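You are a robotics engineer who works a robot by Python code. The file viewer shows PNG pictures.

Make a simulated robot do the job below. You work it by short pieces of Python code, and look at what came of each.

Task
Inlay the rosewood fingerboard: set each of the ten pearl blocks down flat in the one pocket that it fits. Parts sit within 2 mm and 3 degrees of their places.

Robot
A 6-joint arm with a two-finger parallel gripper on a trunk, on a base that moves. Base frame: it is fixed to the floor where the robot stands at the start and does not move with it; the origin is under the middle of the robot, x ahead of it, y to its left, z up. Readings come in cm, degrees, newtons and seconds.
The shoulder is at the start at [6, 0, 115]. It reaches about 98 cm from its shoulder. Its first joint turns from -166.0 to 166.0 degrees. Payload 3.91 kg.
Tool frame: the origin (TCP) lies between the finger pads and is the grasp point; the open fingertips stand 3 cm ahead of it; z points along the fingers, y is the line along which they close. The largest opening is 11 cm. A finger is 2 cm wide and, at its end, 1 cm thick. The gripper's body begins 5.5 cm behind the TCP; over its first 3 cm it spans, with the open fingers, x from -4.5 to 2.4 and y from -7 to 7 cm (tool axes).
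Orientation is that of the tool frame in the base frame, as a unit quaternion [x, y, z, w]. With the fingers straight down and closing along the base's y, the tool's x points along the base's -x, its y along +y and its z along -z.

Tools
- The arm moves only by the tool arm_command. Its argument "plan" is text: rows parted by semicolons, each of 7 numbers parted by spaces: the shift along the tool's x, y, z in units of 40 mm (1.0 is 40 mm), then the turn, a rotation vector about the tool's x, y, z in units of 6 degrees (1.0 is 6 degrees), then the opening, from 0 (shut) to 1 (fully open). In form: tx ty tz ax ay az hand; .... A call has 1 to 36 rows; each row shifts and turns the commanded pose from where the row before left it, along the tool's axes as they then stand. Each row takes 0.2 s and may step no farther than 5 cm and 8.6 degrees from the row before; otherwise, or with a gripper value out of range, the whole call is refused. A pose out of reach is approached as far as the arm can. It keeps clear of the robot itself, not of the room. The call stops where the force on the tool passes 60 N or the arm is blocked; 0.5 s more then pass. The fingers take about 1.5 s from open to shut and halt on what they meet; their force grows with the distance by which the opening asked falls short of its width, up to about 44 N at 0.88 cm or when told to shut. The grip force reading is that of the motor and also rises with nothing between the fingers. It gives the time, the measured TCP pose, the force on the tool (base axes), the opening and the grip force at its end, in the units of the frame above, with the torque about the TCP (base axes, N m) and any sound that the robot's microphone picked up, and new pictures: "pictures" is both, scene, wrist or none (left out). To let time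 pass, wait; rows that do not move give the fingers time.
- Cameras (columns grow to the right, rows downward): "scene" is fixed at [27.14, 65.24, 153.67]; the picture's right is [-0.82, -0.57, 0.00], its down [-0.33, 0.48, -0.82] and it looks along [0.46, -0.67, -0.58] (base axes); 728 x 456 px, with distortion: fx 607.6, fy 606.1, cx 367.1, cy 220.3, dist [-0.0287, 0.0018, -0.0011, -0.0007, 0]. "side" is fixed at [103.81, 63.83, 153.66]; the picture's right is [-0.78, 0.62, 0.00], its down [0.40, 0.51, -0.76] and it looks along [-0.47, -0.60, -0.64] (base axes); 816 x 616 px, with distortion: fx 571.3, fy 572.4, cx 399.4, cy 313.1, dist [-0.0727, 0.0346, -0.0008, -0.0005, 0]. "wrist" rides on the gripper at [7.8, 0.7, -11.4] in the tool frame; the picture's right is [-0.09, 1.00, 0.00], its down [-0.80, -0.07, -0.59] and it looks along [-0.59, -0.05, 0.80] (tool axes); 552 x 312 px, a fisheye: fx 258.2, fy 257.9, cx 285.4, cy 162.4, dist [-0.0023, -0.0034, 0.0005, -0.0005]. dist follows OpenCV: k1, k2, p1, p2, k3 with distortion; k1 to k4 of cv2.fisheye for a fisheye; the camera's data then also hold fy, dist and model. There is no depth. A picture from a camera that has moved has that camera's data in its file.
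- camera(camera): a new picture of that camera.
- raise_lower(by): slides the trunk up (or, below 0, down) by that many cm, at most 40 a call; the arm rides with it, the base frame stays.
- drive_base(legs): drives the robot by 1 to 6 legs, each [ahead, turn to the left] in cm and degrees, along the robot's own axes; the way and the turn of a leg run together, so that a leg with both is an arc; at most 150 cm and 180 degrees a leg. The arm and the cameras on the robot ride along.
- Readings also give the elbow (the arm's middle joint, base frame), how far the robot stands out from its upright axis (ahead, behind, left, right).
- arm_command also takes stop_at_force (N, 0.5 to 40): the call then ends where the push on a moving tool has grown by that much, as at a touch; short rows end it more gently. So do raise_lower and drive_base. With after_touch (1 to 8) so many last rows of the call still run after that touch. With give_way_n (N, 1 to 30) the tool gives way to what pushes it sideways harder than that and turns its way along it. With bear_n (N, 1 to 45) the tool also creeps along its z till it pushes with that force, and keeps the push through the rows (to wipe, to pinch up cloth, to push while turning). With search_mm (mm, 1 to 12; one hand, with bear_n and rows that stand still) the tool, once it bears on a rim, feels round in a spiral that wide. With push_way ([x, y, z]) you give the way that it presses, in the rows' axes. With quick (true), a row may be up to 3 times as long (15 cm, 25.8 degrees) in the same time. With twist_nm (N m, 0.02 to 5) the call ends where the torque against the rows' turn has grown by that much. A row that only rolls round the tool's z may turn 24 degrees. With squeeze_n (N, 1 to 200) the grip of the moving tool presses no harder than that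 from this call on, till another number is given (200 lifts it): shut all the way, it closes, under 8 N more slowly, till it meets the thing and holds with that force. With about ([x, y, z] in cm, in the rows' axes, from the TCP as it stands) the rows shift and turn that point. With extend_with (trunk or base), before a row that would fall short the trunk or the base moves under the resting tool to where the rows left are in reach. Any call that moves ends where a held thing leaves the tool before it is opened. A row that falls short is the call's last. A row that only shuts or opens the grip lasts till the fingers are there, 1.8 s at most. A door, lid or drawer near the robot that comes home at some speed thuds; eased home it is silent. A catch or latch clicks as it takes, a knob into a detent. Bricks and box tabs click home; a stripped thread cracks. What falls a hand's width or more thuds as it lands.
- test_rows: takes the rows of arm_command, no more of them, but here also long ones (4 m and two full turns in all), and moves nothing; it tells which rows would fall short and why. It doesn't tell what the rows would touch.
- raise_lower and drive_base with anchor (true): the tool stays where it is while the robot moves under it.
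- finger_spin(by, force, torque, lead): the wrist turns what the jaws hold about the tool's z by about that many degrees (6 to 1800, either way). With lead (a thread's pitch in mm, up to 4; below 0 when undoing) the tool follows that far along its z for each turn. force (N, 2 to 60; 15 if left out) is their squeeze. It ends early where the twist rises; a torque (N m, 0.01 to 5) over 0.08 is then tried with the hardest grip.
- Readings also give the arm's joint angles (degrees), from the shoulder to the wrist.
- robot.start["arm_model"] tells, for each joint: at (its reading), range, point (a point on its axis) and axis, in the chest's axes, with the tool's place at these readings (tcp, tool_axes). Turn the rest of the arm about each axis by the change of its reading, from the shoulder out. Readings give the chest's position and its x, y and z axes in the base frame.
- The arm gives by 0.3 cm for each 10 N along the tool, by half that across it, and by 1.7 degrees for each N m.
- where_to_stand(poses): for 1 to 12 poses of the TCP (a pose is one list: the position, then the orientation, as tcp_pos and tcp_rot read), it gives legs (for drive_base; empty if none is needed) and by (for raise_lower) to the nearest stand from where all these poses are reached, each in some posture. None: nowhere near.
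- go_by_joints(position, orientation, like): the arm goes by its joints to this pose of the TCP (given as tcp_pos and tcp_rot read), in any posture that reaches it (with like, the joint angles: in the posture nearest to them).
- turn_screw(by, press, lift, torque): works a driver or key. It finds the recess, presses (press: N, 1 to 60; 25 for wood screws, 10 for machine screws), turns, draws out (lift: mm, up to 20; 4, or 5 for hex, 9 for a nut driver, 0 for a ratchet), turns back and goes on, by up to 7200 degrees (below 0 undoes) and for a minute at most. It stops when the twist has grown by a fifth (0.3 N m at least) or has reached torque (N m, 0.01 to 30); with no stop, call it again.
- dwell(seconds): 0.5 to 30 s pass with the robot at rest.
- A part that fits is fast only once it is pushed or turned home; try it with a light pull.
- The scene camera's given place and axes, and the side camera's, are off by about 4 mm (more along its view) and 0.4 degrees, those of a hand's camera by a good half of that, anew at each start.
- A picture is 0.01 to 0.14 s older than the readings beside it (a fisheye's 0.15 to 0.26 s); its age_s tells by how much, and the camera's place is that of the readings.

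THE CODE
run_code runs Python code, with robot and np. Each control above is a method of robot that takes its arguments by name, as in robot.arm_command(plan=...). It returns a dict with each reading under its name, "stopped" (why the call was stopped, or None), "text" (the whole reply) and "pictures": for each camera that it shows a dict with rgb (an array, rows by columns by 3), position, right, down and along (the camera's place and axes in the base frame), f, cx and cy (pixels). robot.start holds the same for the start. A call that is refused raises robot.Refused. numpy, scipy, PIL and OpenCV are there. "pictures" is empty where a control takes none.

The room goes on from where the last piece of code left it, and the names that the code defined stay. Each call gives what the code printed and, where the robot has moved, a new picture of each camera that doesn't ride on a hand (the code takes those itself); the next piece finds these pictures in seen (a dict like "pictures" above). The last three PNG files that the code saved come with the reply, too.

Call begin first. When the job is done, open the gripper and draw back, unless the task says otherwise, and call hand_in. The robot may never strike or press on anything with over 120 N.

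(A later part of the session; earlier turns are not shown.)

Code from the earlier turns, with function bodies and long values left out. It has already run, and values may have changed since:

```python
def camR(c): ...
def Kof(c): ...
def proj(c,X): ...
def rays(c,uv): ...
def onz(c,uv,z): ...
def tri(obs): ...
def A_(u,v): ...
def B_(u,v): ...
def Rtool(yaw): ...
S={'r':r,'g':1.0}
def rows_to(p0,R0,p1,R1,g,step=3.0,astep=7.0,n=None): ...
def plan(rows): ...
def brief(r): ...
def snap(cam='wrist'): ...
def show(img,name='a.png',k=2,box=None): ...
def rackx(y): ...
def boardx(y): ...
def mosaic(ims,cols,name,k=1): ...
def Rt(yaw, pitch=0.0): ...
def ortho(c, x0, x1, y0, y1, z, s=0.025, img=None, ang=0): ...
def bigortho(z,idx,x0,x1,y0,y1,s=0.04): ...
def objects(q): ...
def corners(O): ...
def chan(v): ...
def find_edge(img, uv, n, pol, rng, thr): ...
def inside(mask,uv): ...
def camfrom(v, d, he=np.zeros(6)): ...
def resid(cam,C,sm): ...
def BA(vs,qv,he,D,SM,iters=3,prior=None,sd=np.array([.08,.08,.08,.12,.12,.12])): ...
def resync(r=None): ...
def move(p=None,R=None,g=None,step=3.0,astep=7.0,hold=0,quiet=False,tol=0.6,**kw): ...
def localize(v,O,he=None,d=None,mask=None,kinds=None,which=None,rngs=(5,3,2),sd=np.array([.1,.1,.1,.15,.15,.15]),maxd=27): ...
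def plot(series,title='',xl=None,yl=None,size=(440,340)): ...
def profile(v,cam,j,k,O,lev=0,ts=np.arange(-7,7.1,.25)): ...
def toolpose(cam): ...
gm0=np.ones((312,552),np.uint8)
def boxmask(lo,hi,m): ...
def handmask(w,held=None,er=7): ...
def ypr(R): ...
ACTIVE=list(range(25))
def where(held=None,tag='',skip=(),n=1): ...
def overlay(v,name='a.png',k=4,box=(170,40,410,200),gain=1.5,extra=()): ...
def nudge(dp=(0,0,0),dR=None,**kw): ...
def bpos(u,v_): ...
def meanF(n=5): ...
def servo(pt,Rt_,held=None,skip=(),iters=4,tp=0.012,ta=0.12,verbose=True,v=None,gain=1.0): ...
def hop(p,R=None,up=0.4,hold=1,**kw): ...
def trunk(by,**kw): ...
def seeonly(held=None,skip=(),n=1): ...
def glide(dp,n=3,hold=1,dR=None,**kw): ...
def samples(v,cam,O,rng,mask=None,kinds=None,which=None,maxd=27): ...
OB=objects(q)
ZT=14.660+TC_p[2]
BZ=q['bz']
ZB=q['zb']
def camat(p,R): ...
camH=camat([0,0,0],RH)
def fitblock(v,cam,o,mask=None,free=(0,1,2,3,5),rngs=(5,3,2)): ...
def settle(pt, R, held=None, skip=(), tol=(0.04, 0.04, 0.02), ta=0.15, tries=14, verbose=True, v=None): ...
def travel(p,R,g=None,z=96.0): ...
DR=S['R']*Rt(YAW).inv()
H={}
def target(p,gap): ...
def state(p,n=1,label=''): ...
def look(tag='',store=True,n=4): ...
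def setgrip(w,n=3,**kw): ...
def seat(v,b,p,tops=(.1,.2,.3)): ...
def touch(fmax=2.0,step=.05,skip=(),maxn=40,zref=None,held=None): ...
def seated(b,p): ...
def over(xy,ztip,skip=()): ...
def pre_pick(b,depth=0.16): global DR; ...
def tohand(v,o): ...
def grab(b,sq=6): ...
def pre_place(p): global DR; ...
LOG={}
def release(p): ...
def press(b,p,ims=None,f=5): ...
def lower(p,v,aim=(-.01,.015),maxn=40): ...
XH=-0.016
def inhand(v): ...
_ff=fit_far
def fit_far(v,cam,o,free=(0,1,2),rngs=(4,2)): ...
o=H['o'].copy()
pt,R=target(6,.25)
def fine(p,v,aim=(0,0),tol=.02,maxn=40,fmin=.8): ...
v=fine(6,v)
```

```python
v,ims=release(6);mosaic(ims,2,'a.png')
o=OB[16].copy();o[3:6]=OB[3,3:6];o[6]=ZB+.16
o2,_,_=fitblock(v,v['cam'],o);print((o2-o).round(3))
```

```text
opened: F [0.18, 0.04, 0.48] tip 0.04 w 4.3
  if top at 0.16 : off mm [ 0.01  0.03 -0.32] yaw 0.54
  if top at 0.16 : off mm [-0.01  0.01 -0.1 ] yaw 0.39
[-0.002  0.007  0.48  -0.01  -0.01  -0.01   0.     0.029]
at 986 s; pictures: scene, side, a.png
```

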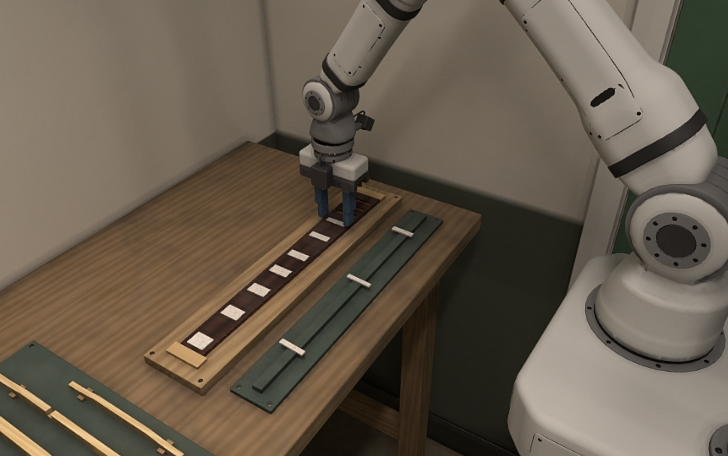

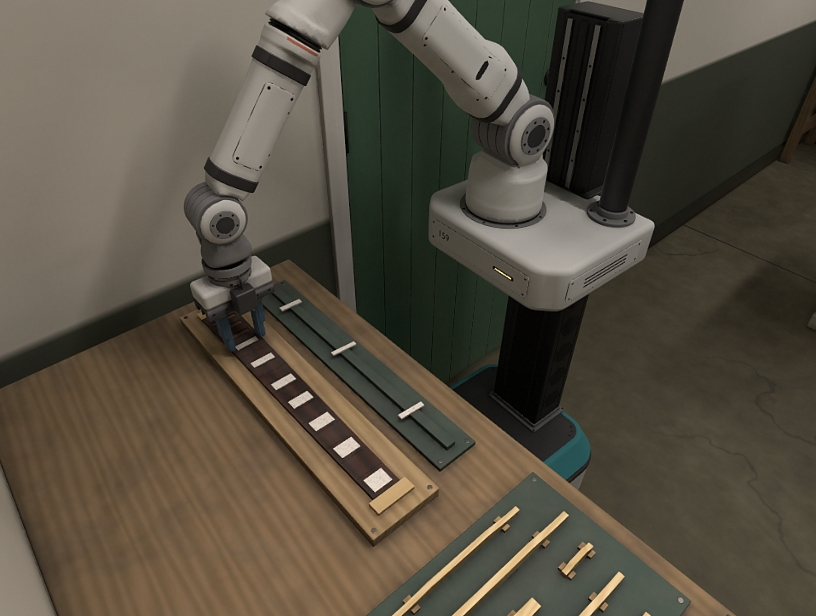

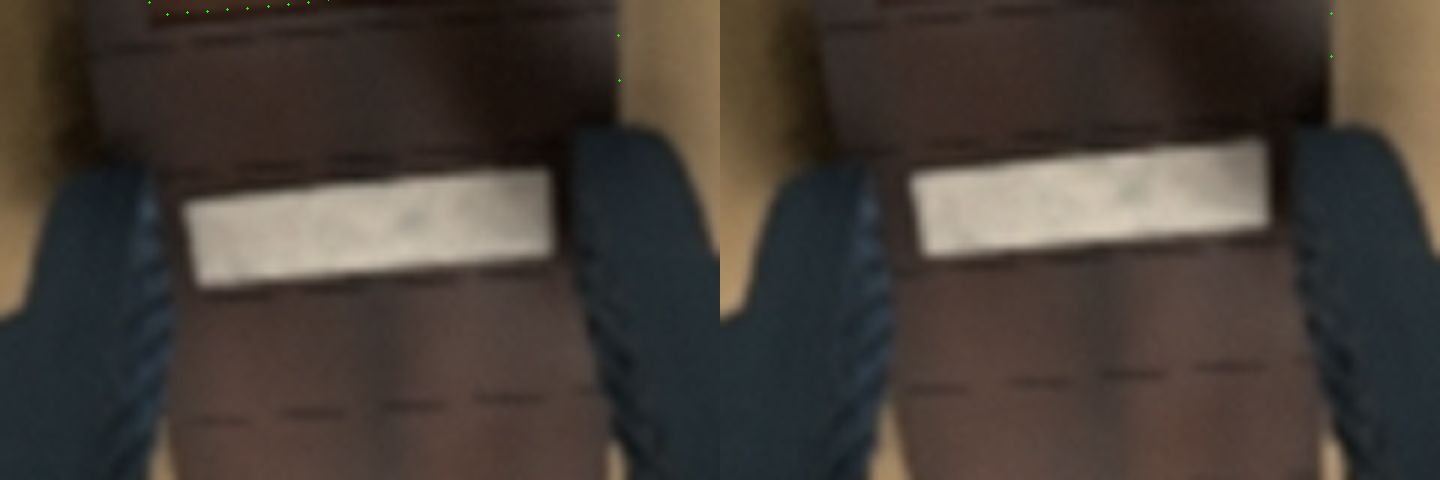

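```python
v=press(3,6)
assert LOG[6][1]<1.5
def pre_pick(b,depth=0.16):
    o=OB[b];R=Rt(90+o[2])
    travel([o[0]+.1,o[1]+.1,BZ+ZT+.9],DR*R,g=(o[3]+0.9)/11,z=95.0)
    v=where();o2,sm,r=fit_far(v,v['cam'],o,free=(0,1,2,3));print('block',b,'seen at',(o2-o)[[0,1,2,3]].round(3),v['d'].round(2))
    assert np.abs(o2-o)[:2].max()<.05
    v=settle([o[0],o[1],BZ+ZT+.3],R,tol=(.08,.08,.1),ta=.3,v=v,verbose=False)
    v=settle([o[0],o[1],BZ+ZT-depth],R,tol=(.06,.06,.015),ta=.3,v=v,verbose=False,tries=25)
    v=where(n=2);o2,sm,r=fit_far(v,v['cam'],o,free=(0,1,2,3))
    oh=tohand(v,o2);H['pre']=(v,oh)
    print('before closing: block at',(o2-o)[[0,1,2,3]].round(3),'in hand',oh[[0,1,2,3]].round(3),'depth %.2f mm'%((oh[6]+ZT)*10),ypr(v['R']).round(2))
    return v
def grab(b,sq=6):
    r=robot.arm_command(plan=plan([[0]*6+[0]]*4),squeeze_n=sq);S['g']=0;S['r']=r
    v=where(skip=(b,),n=2);print(brief(S['r']),S['r']['mean force'])
    oh=tohand(v,OB[b]);oh[1]=H['pre'][1][1];H.update(b=b,o=oh);oh=inhand(v);H.update(o=oh,o0=oh.copy(),v0=v)
    print('closed: in hand',oh[[0,1,2,3]].round(3),'depth %.2f mm'%((oh[6]+ZT)*10),'hand moved',((v['p']-H['pre'][0]['p'])*10).round(2))
    ims=[overlay(x,None,k=6,gain=1.3,box=(230,90,350,170)) for x in (H['pre'][0],v)]
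    ACTIVE.remove(b)
    for dz in (.4,.8):
        glide([0,0,dz],n=3)
        v=where(held=OB[b][5],n=2);o=inhand(v);print('lifted: slip',((o-H['o0'])[[0,1,2,3]]*[10,10,1,10]).round(2),'w',S['r']['grip_width'],S['r']['finger_force'])
        ims.append(overlay(v,None,k=6,gain=1.3,box=(230,90,350,170),extra=[(proj(camH,corners(o)[0,0]),(255,255,0))]))
        if np.abs(o-H['o0'])[:2].max()>.05: mosaic(ims,2,'b.png');raise RuntimeError('slipped')
    mosaic(ims,2,'b.png')
    return v
v=pre_pick(8,.16);v=grab(8)
```

```text
touch after 8 steps: tip 1.01 mm F [0.06, -0.15, 1.97] xy [81.65 -4.68] [92.34 -0.05  0.16] n 231
touch after 3 steps: tip 0.99 mm F [-0.69, -0.01, 5.16] xy [81.65 -4.69] [92.28 -0.09  0.12] n 223
  if top at 0.16 : off mm [ 0.13  0.07 -0.1 ] yaw 0.49
block 8 seen at [-0.002 -0.003 -0.293 -0.019] [-0.1   0.1   0.08 -0.01  0.17  0.11]
before closing: block at [-0.004 -0.002 -0.189 -0.006] in hand [-0.003  0.     0.024  4.05 ] depth 1.76 mm [90.05  0.01  0.24]
t1023.2 p[70.86, -9.49, 92.8] ypr[90.08 -0.08  0.24] F[-0.6, 0.0, 0.0] T[-0.01, 0.0, 0.04] w3.99 ff5.6 stop:None [-0.1, 0.06, 0.02]
closed: in hand [-0.016  0.018  0.349  4.056] depth 2.04 mm hand moved [ 0.11 -0.55 -0.28]
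lifted: slip [ 0.   -0.01 -0.02  0.  ] w 3.99 5.2
lifted: slip [ 0.   -0.01  0.04  0.  ] w 3.99 5.3
at 1027 s; pictures: scene, side, a.png, b.png
```

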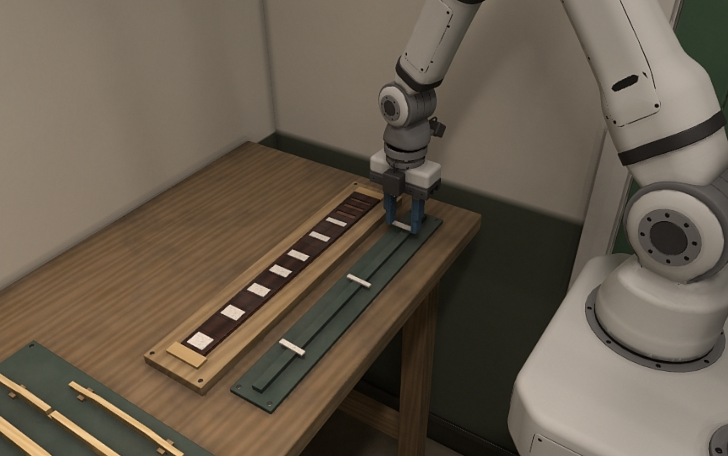

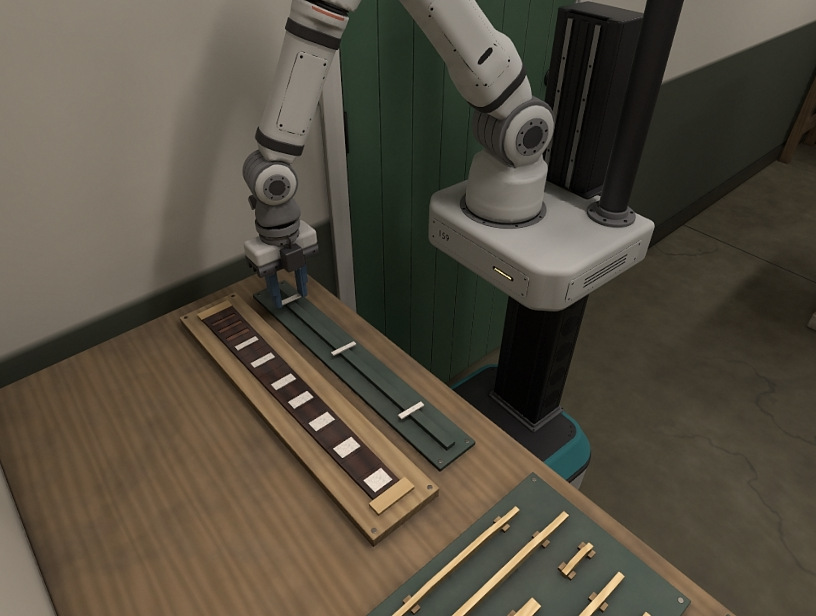

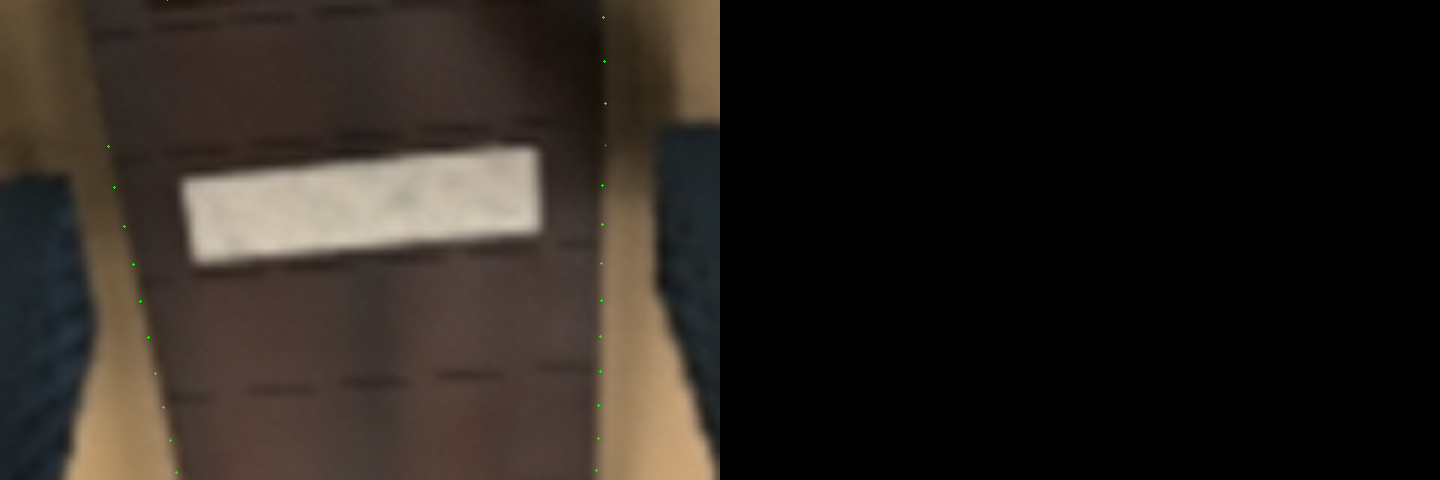

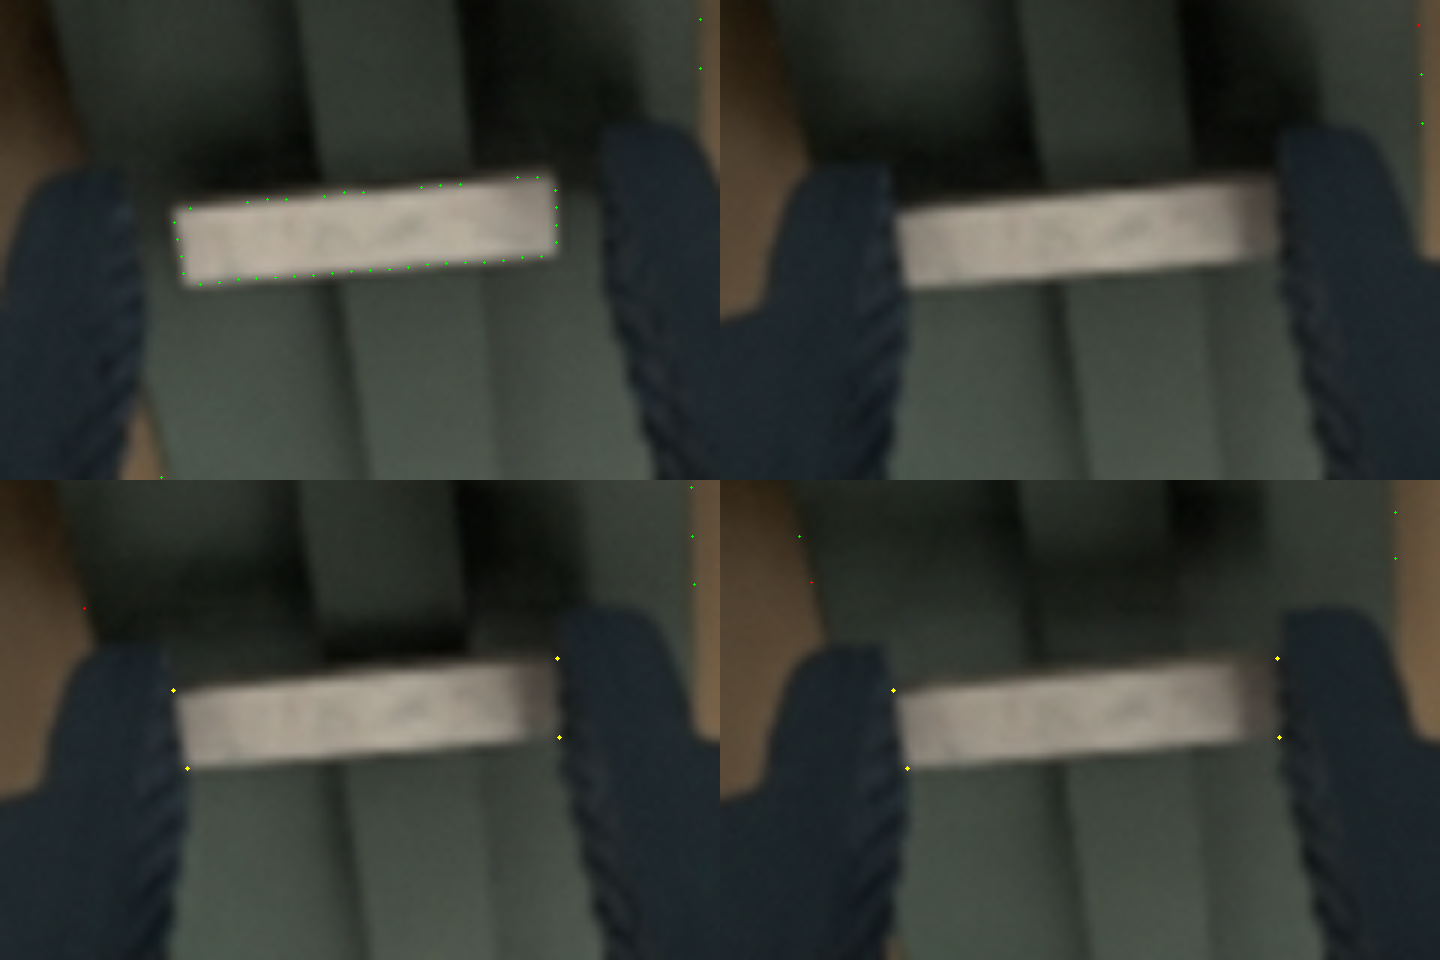

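```python
v=pre_place(7);v=fine(7,v,aim=(0,.012),tol=.025)
overlay(v,'b.png',k=8,gain=1.6,box=(220,80,360,170),extra=[(proj(camH,corners(H['now'])[0,0]),(255,255,0))]);
```

```text
blk err mm [-2.9  1.   9.8] yaw -0.11 tilt [-0.23  0.35] tip 10.75 slip [0.   0.02 0.02 0.  ] F [-0.15 -0.08 -0.15] w 3.99 n 194
 blk err mm [-0.15 -0.15  2.99] yaw -0.23 tilt [ 0.07 -0.06] tip 3.95 slip [ 0.    0.01 -0.    0.  ] F [-0.01 -0.18  0.18] w 3.99 n 174
f0 blk err mm [-0.14 -0.15  2.99] yaw -0.13 tilt [ 0.08 -0.06] tip 3.94 slip [ 0.   -0.    0.11  0.  ] F [-0.09  0.14  0.02] w 3.99 n 163
f1 blk err mm [ 0.28 -0.13  2.28] yaw -0.08 tilt [ 0.07 -0.02] tip 3.24 slip [ 0.   -0.03  0.15  0.  ] F [-0.05  0.15 -0.43] w 3.99 n 171
f2 blk err mm [ 0.25 -0.12  2.29] yaw -0.15 tilt [ 0.07 -0.02] tip 3.25 slip [ 0.   -0.02  0.08  0.  ] F [-0.01 -0.34 -0.06] w 3.99 n 174
f3 blk err mm [ 0.24 -0.1   2.39] yaw -0.08 tilt [ 0.08 -0.06] tip 3.35 slip [ 0.   -0.02  0.14  0.  ] F [-0.13  0.19  0.11] w 3.99 n 168
f4 blk err mm [ 0.31 -0.13  2.35] yaw -0.12 tilt [0.03 0.01] tip 3.31 slip [ 0.   -0.02  0.08  0.  ] F [0.13 0.05 0.11] w 3.99 n 174
f5 blk err mm [ 0.32 -0.06  2.33] yaw -0.15 tilt [0.06 0.01] tip 3.29 slip [ 0.   -0.01  0.09  0.  ] F [ 0.08 -0.19  0.07] w 3.99 n 171
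f6 blk err mm [-0.02  0.77  1.08] yaw -0.16 tilt [0.08 0.04] tip 2.04 slip [0.   0.   0.04 0.  ] F [ 0.06  0.1  -0.02] w 3.99 n 171
f7 blk err mm [-0.7   0.15  0.76] yaw 0.04 tilt [0.1  0.02] tip 1.72 slip [ 0.   -0.07  0.27  0.  ] F [-0.11 -0.04 -0.02] w 3.99 n 167
f8 blk err mm [-0.57  0.18  0.43] yaw -0.05 tilt [ 0.18 -0.01] tip 1.39 slip [ 0.   -0.04  0.14  0.  ] F [-0.06 -0.1   0.12] w 3.99 n 171
f9 blk err mm [-0.61  0.19  0.55] yaw -0.13 tilt [ 0.19 -0.08] tip 1.51 slip [ 0.   -0.04  0.08  0.  ] F [-0.09  0.25  0.08] w 3.99 n 163
f10 blk err mm [-0.13  0.28  0.08] yaw -0.16 tilt [ 0.05 -0.03] tip 1.04 slip [0.   0.01 0.04 0.  ] F [ 0.03 -0.11 -0.17] w 3.99 n 162
f11 blk err mm [ 0.05  0.28 -0.23] yaw -0.16 tilt [ 0.08 -0.03] tip 0.73 slip [0.   0.04 0.04 0.  ] F [-0.08 -0.3  -0.06] w 3.99 n 167
f12 blk err mm [ 0.17  0.26 -0.49] yaw -0.16 tilt [ 0.11 -0.06] tip 0.47 slip [0.   0.07 0.02 0.  ] F [-0.12  0.16  0.31] w 3.99 n 167
f13 blk err mm [ 0.21  0.31 -0.62] yaw -0.15 tilt [ 0.17 -0.01] tip 0.34 slip [0.   0.06 0.01 0.  ] F [-0.41 -0.14  0.41] w 3.99 n 173
f14 blk err mm [ 0.22  0.41 -0.6 ] yaw -0.12 tilt [ 0.13 -0.04] tip 0.36 slip [0.   0.11 0.11 0.  ] F [-0.92 -0.21  2.72] w 3.99 n 173
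f15 blk err mm [ 0.27  0.4  -0.71] yaw -0.11 tilt [0.12 0.04] tip 0.25 slip [0.   0.11 0.09 0.  ] F [-0.37  0.09  0.5 ] w 3.99 n 175
f16 blk err mm [ 0.21  0.35 -0.65] yaw -0.10 tilt [ 0.12 -0.03] tip 0.31 slip [0.   0.11 0.12 0.  ] F [-0.78  0.05  0.89] w 3.99 n 167
at 1055 s; pictures: scene, side, b.png
```

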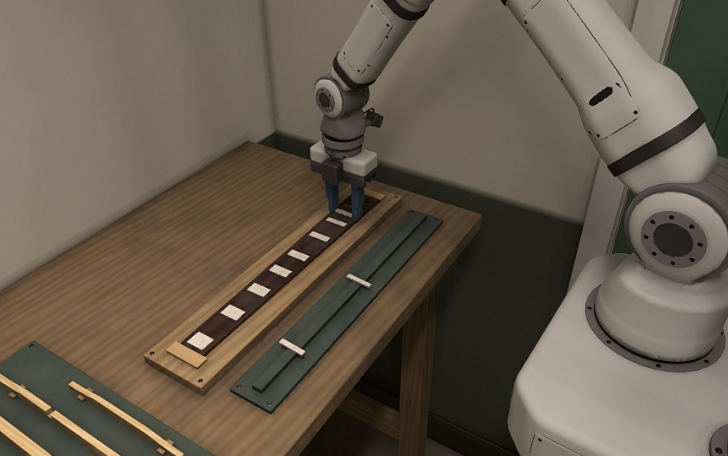

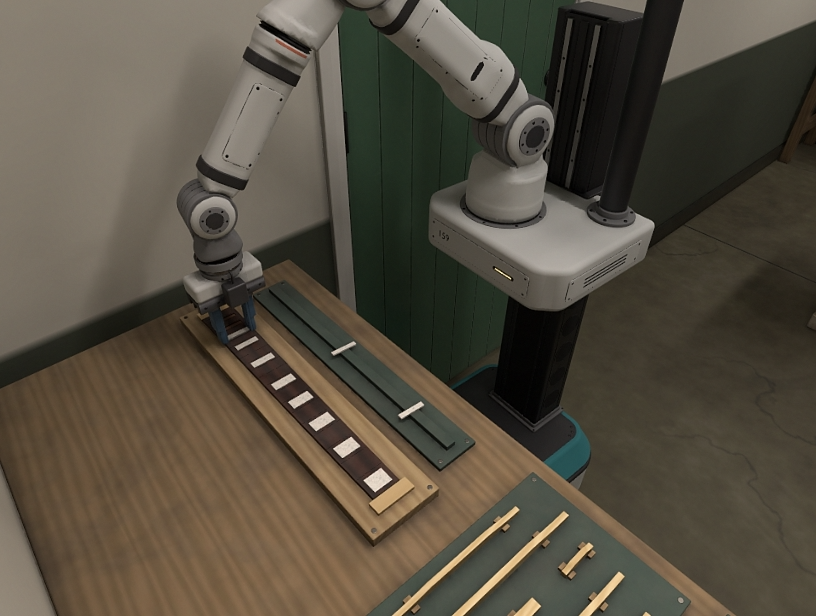

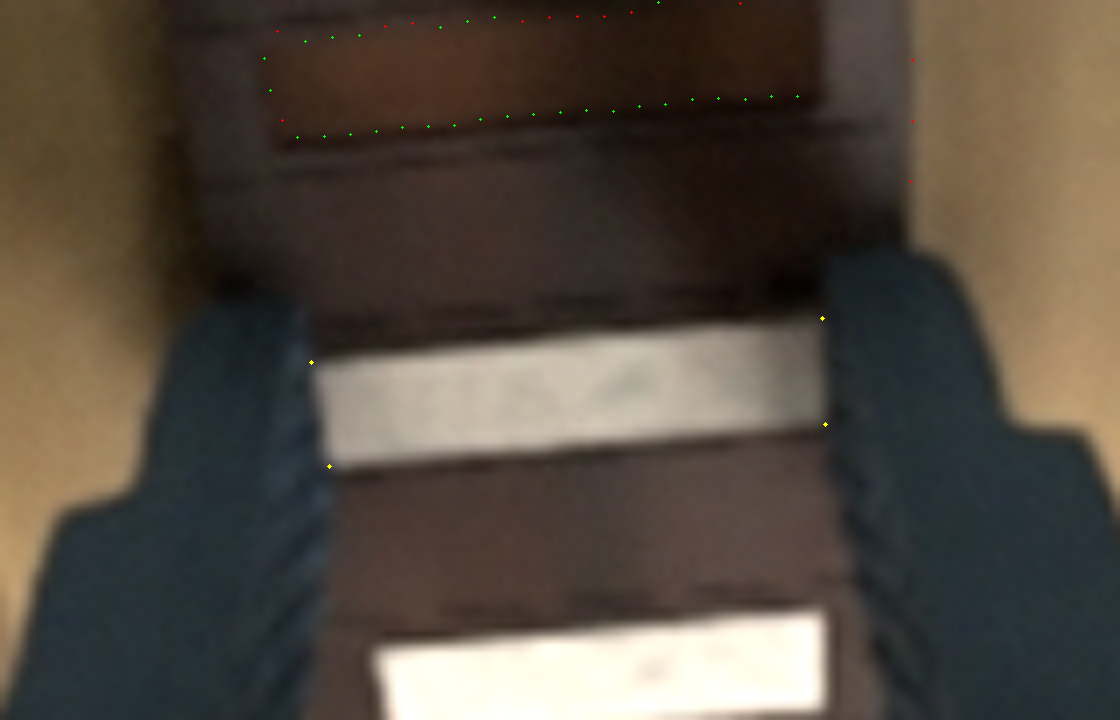

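```python
v,ims=release(7);mosaic(ims,2,'a.png')
o=OB[17].copy();o[3:6]=OB[8,3:6];o[6]=ZB+.16
o2,_,_=fitblock(v,v['cam'],o);print((o2-o).round(3))
```

```text
opened: F [0.32, 0.88, 3.08] tip 0.21 w 4.45
  if top at 0.16 : off mm [ 0.15  0.11 -0.26] yaw -0.3
  if top at 0.16 : off mm [ 0.08  0.25 -0.26] yaw -0.51
[ 0.008  0.03  -0.308 -0.026 -0.026 -0.012  0.     0.029]
at 1059 s; pictures: scene, side, a.png
```

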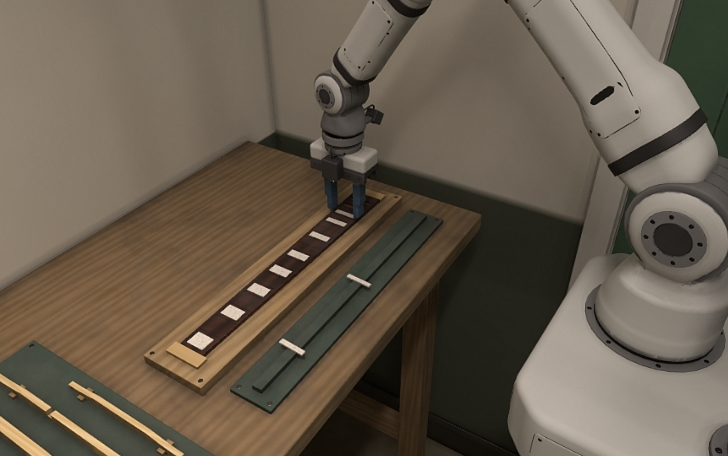

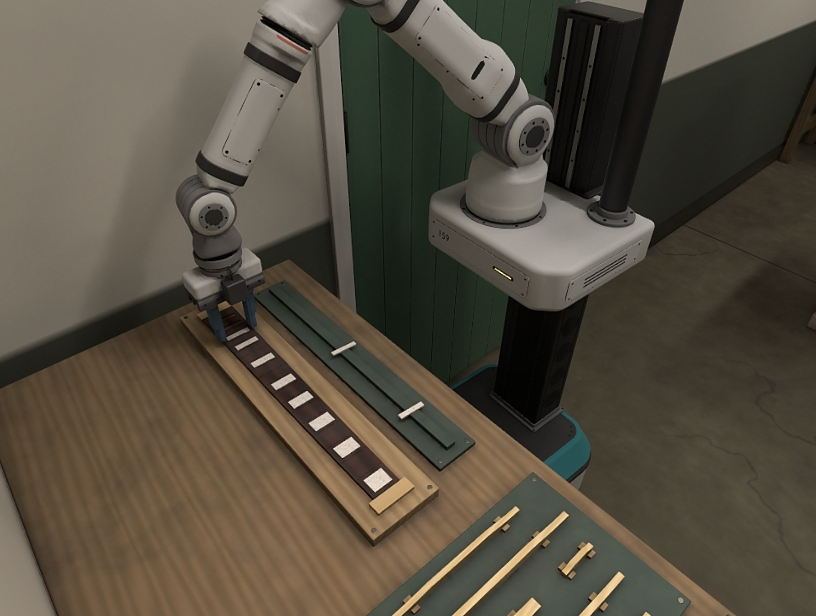

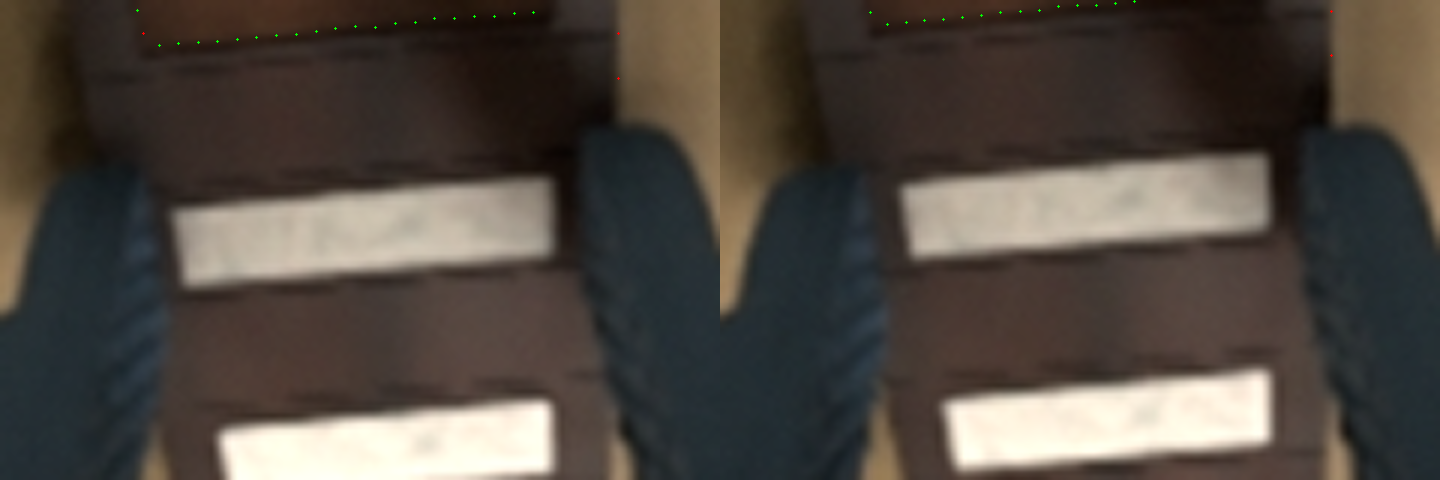

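```python
v=press(8,7)
assert LOG[7][1]<1.5
v=pre_pick(1,.17);v=grab(1)
```

```text
touch after 8 steps: tip 1.02 mm F [-0.1, -0.08, 2.12] xy [81.82 -7.72] [92.51 -0.16 -0.25] n 201
touch after 4 steps: tip 0.98 mm F [0.46, -1.56, 5.21] xy [81.8 -7.7] [92.55 -0.05 -0.36] n 197
  if top at 0.16 : off mm [ 0.21  0.18 -0.24] yaw -0.23
block 1 seen at [-0.002 -0.001  0.079 -0.031] [-0.03  0.   -0.01  0.06  0.09  0.09]
before closing: block at [-0.008 -0.002  0.002 -0.033] in hand [ 0.031  0.034 -0.301  4.193] depth 1.75 mm [88.93 -0.18  0.09]
t1103.7 p[69.3, 22.41, 92.8] ypr[88.7  -0.08  0.08] F[-0.1, 0.7, 0.0] T[0.03, 0.01, -0.02] w4.15 ff5.2 stop:None [0.34, -0.14, 0.15]
closed: in hand [-0.016  0.049 -0.374  4.225] depth 1.78 mm hand moved [ 0.5   0.66 -0.03]
lifted: slip [ 0.    0.01 -0.08  0.  ] w 4.15 5.3
lifted: slip [ 0.   -0.01 -0.13  0.  ] w 4.15 5.8
at 1107 s; pictures: scene, side, a.png, b.png
```

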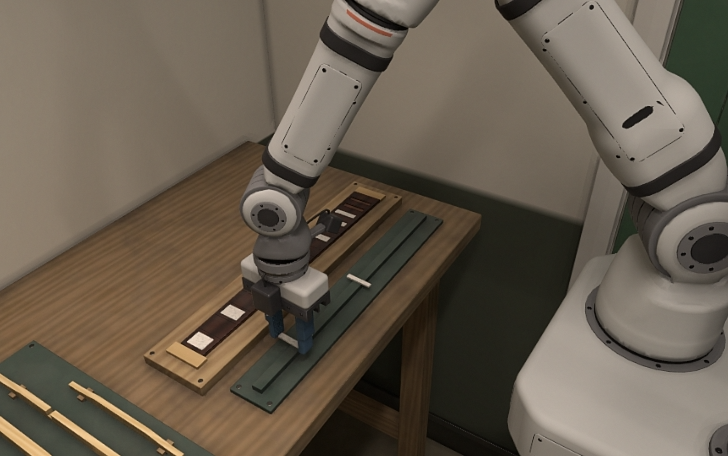

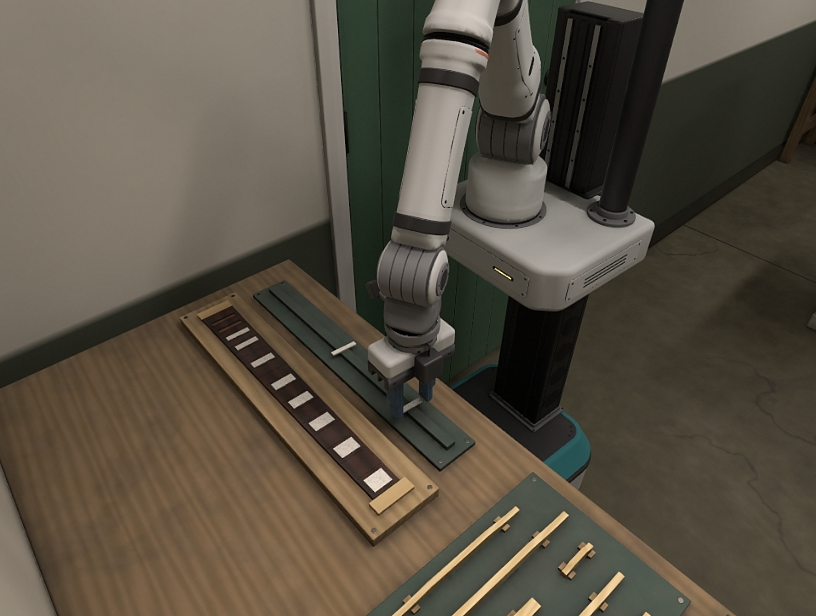

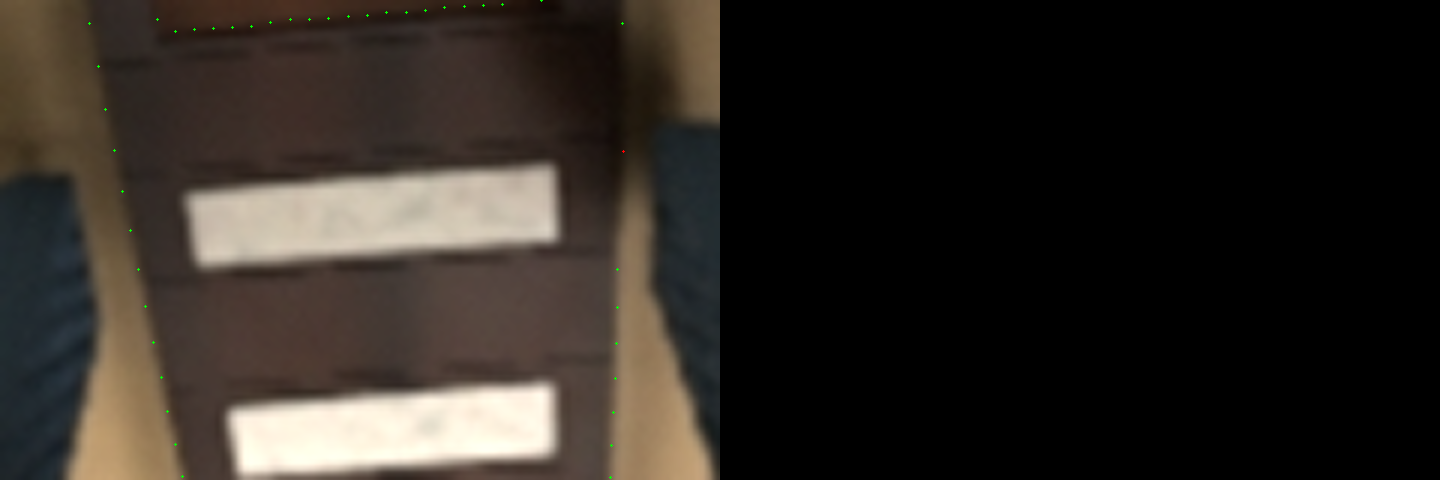

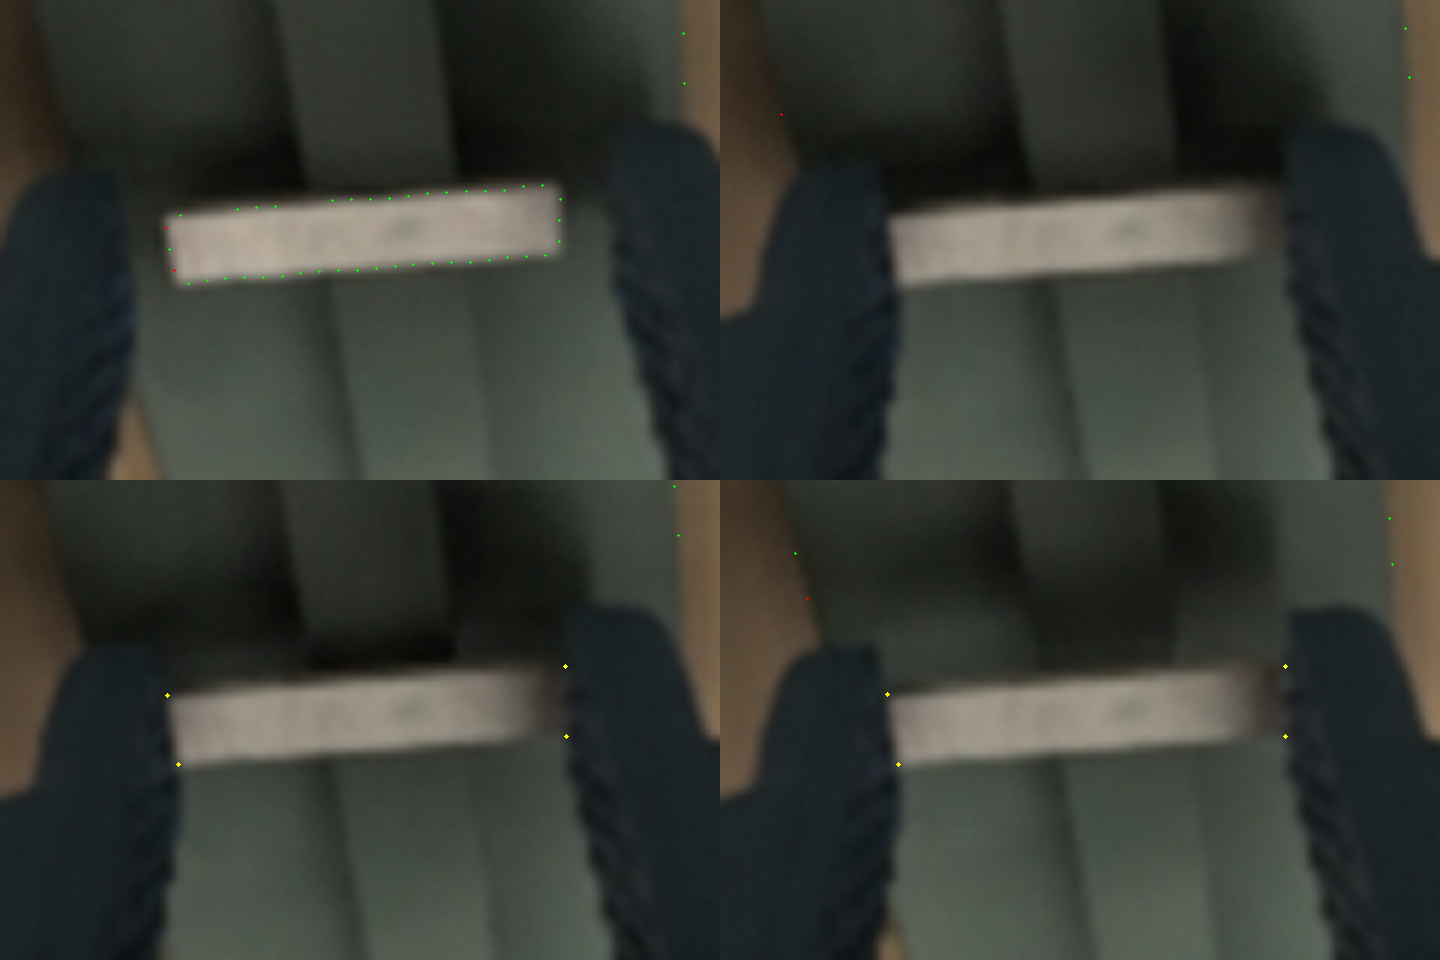

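```python
v=pre_place(8);v=fine(8,v,aim=(0,.022),tol=.022)
overlay(v,'b.png',k=8,gain=1.6,box=(220,80,360,170),extra=[(proj(camH,corners(H['now'])[0,0]),(255,255,0))]);
```

```text
blk err mm [-2.13  0.3  10.16] yaw 0.02 tilt [-0.25  0.06] tip 11.38 slip [ 0.    0.04 -0.01  0.  ] F [-0.24 -0.01  0.06] w 4.15 n 174
 blk err mm [0.4  0.02 2.83] yaw 0.07 tilt [ 0.14 -0.23] tip 4.04 slip [0.   0.04 0.08 0.  ] F [-0.23  0.02  0.02] w 4.15 n 156
f0 blk err mm [-0.75  0.26  2.54] yaw 0.13 tilt [ 0.09 -0.24] tip 3.76 slip [0.   0.04 0.12 0.  ] F [-0.11 -0.11 -0.24] w 4.15 n 155
f1 blk err mm [-0.46  0.26  2.21] yaw 0.07 tilt [ 0.09 -0.27] tip 3.43 slip [0.   0.04 0.08 0.  ] F [ 0.14  0.01 -0.18] w 4.15 n 154
f2 blk err mm [-0.23  0.26  1.92] yaw -0.03 tilt [ 0.05 -0.25] tip 3.14 slip [0.   0.05 0.01 0.  ] F [ 0.09  0.09 -0.32] w 4.15 n 158
f3 blk err mm [-0.1   0.22  1.6 ] yaw 0.27 tilt [ 0.13 -0.26] tip 2.82 slip [0.   0.02 0.26 0.  ] F [ 0.08  0.03 -0.17] w 4.15 n 156
f4 blk err mm [0.04 0.23 1.29] yaw 0.24 tilt [ 0.13 -0.26] tip 2.51 slip [ 0.   -0.    0.23  0.  ] F [ 0.08 -0.36  0.08] w 4.15 n 156
f5 blk err mm [0.04 0.25 1.38] yaw 0.27 tilt [ 0.12 -0.28] tip 2.60 slip [0.   0.   0.26 0.  ] F [ 0.34 -0.09  0.3 ] w 4.15 n 156
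f6 blk err mm [ 0.27  0.27 -0.01] yaw 0.16 tilt [ 0.13 -0.22] tip 1.21 slip [0.   0.02 0.16 0.  ] F [-0.18 -0.22 -0.15] w 4.15 n 154
f7 blk err mm [ 0.26  0.25 -0.02] yaw 0.29 tilt [ 0.13 -0.22] tip 1.20 slip [ 0.   -0.01  0.3   0.  ] F [-0.03 -0.07  0.01] w 4.15 n 160
f8 blk err mm [-0.15  1.   -0.29] yaw 0.30 tilt [ 0.18 -0.24] tip 0.93 slip [ 0.   -0.04  0.31  0.  ] F [-0.05 -0.09 -0.08] w 4.15 n 153
f9 blk err mm [-0.12  0.99 -0.27] yaw 0.27 tilt [ 0.14 -0.23] tip 0.95 slip [ 0.   -0.05  0.31  0.  ] F [0.3  0.06 0.13] w 4.15 n 150
f10 blk err mm [-0.3   0.12 -0.5 ] yaw -0.08 tilt [ 0.14 -0.25] tip 0.72 slip [ 0.    0.44 -0.09  0.  ] F [-0.28  0.38  0.14] w 4.15 n 153
f11 blk err mm [-0.36  0.13 -0.54] yaw -0.02 tilt [ 0.18 -0.26] tip 0.68 slip [ 0.    0.45 -0.09  0.  ] F [ 0.04 -0.13  0.09] w 4.15 n 150
f12 blk err mm [-0.35  0.14 -0.51] yaw -0.09 tilt [ 0.16 -0.28] tip 0.70 slip [ 0.    0.45 -0.14  0.  ] F [-0.11 -0.3   0.24] w 4.15 n 149
f13 blk err mm [-0.34  0.13 -0.52] yaw -0.08 tilt [ 0.17 -0.28] tip 0.70 slip [ 0.    0.45 -0.14  0.  ] F [ 0.07  0.13 -0.05] w 4.15 n 150
f14 blk err mm [-0.23  0.2  -0.6 ] yaw -0.07 tilt [ 0.11 -0.26] tip 0.62 slip [ 0.    0.46 -0.11  0.  ] F [-0.29  0.4   0.32] w 4.15 n 151
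f15 blk err mm [-0.26  0.36 -0.9 ] yaw 0.02 tilt [ 0.12 -0.21] tip 0.32 slip [ 0.    0.57 -0.06  0.  ] F [-0.54  0.43  2.28] w 4.15 n 149
f16 blk err mm [-0.28  0.39 -0.88] yaw 0.00 tilt [ 0.11 -0.22] tip 0.34 slip [ 0.    0.58 -0.09  0.  ] F [-0.16  0.37  2.55] w 4.15 n 148
f17 blk err mm [-0.28  0.36 -0.96] yaw -0.02 tilt [ 0.13 -0.19] tip 0.26 slip [ 0.    0.58 -0.13  0.  ] F [-0.25  0.08  2.57] w 4.15 n 146
f18 blk err mm [ 0.1   0.4  -1.12] yaw 0.06 tilt [ 0.2  -0.06] tip 0.10 slip [ 0.    0.64 -0.03  0.  ] F [-2.62  0.57  0.71] w 4.15 n 150
f19 blk err mm [ 0.13  0.38 -0.97] yaw -0.03 tilt [ 0.14 -0.19] tip 0.25 slip [ 0.    0.62 -0.05  0.  ] F [-0.13 -0.09  0.77] w 4.15 n 156
f20 blk err mm [ 0.1   0.39 -1.03] yaw 0.00 tilt [ 0.17 -0.17] tip 0.19 slip [ 0.    0.62 -0.04  0.  ] F [-0.8   0.03  2.95] w 4.15 n 152
at 1145 s; pictures: scene, side, b.png
```

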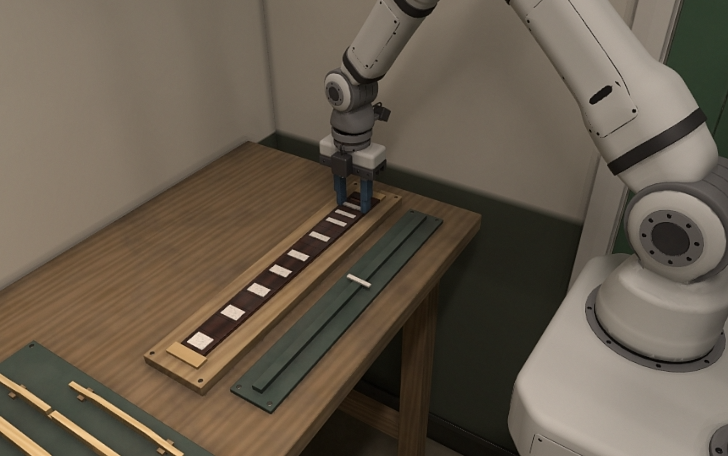

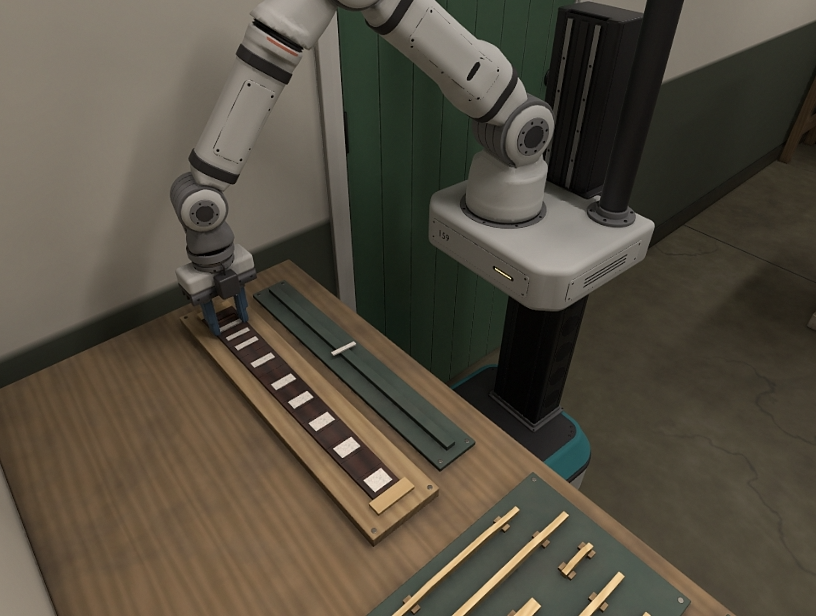

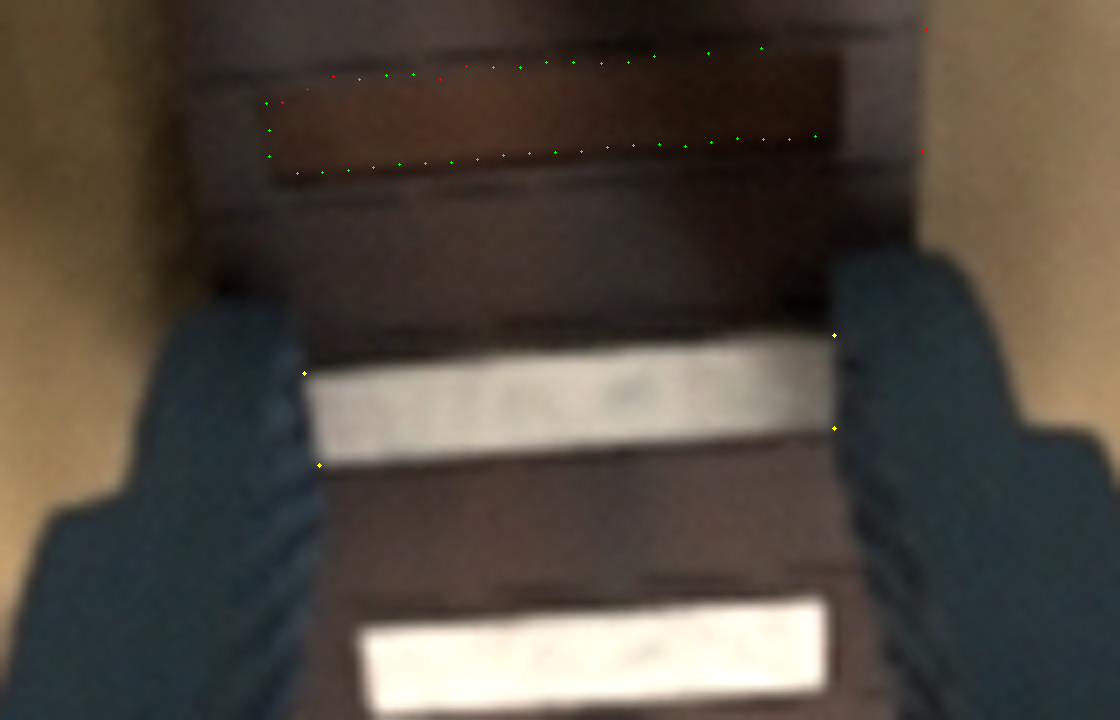

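```python
v,ims=release(8);mosaic(ims,2,'a.png')
o=OB[18].copy();o[3:6]=OB[1,3:6];o[6]=ZB+.16
o2,_,_=fitblock(v,v['cam'],o);print((o2-o).round(3))
```

```text
opened: F [0.47, 0.12, 2.94] tip 0.38 w 4.63
  if top at 0.16 : off mm [-0.05  0.33 -0.08] yaw -0.13
  if top at 0.16 : off mm [ 0.03  0.26 -0.14] yaw -0.16
[ 0.002  0.032 -0.149 -0.014 -0.014 -0.01   0.     0.029]
at 1149 s; pictures: scene, side, a.png
```

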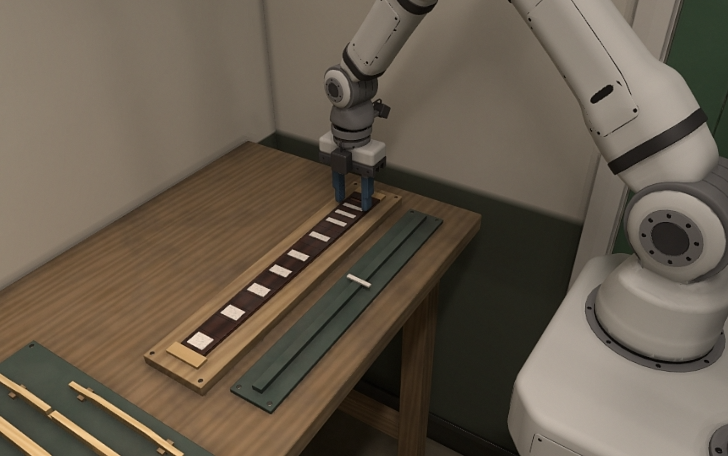

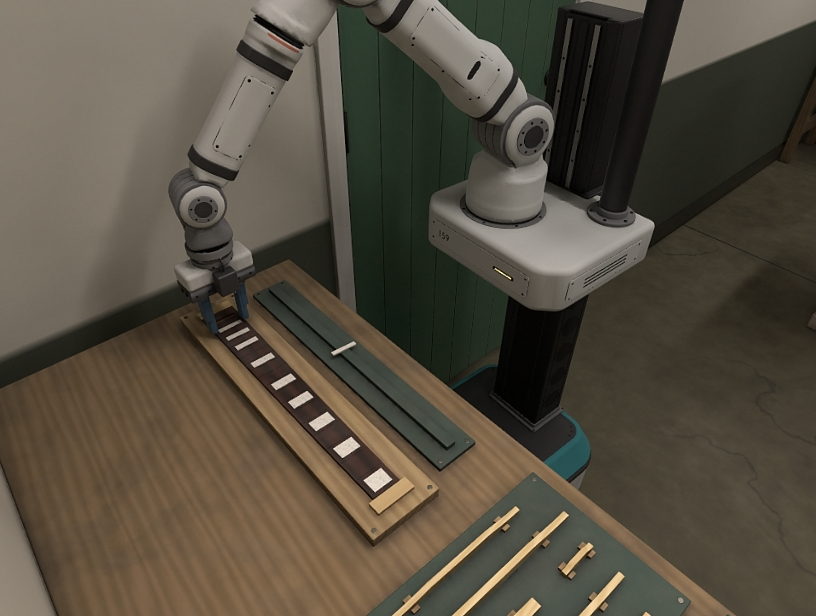

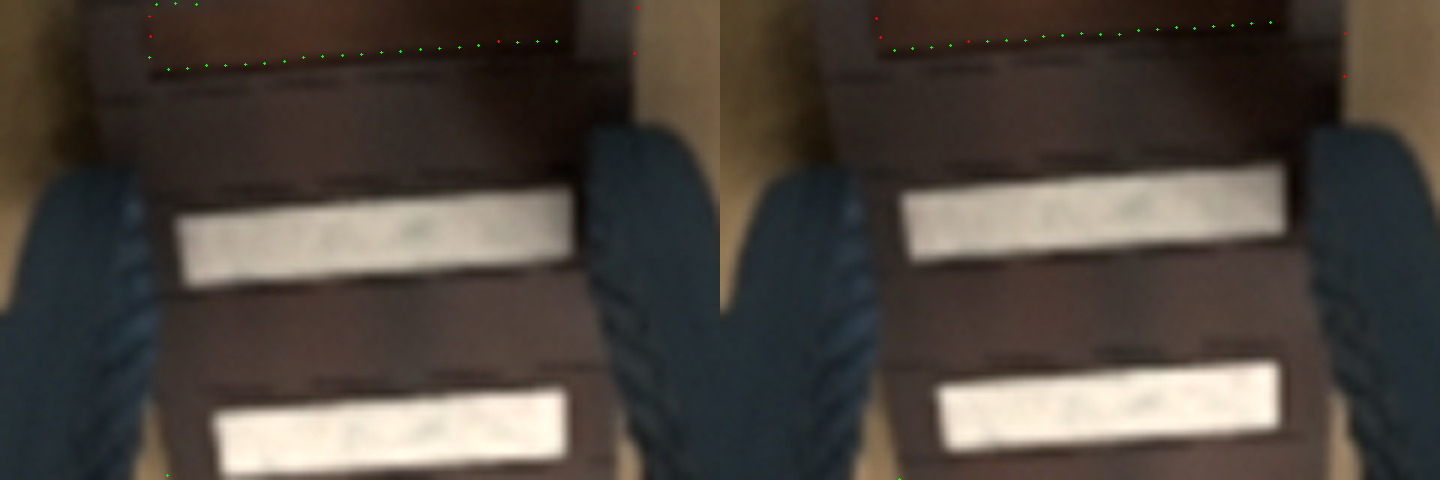

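```python
v=press(1,8)
assert LOG[8][1]<1.5
v=pre_pick(5,.17);v=grab(5)
```

```text
touch after 9 steps: tip 0.98 mm F [0.05, 0.45, 2.46] xy [ 81.99 -10.3 ] [92.85  0.05 -0.01] n 177
touch after 3 steps: tip 0.93 mm F [-0.55, 0.07, 5.41] xy [ 81.99 -10.29] [92.86  0.05 -0.03] n 179
  if top at 0.16 : off mm [ 0.28  0.25 -0.29] yaw -0.28
block 5 seen at [-0.005 -0.002  0.025 -0.014] [-0.04  0.01 -0.06  0.04  0.    0.09]
before closing: block at [-0.007 -0.002  0.047 -0.02 ] in hand [ 0.019 -0.008  0.225  4.358] depth 1.82 mm [88.2   0.11  0.04]
t1190.4 p[69.62, 5.66, 92.85] ypr[88.22  0.08  0.08] F[-0.2, 1.0, 0.5] T[0.01, -0.05, 0.03] w4.28 ff8.8 stop:None [0.22, 0.16, 0.61]
closed: in hand [-0.016 -0.029  0.284  4.377] depth 2.28 mm hand moved [ 0.39 -0.   -0.46]
lifted: slip [ 0.    0.   -0.05  0.  ] w 4.28 8.8
lifted: slip [ 0.   -0.   -0.09  0.  ] w 4.28 8.4
at 1194 s; pictures: scene, side, a.png, b.png
```

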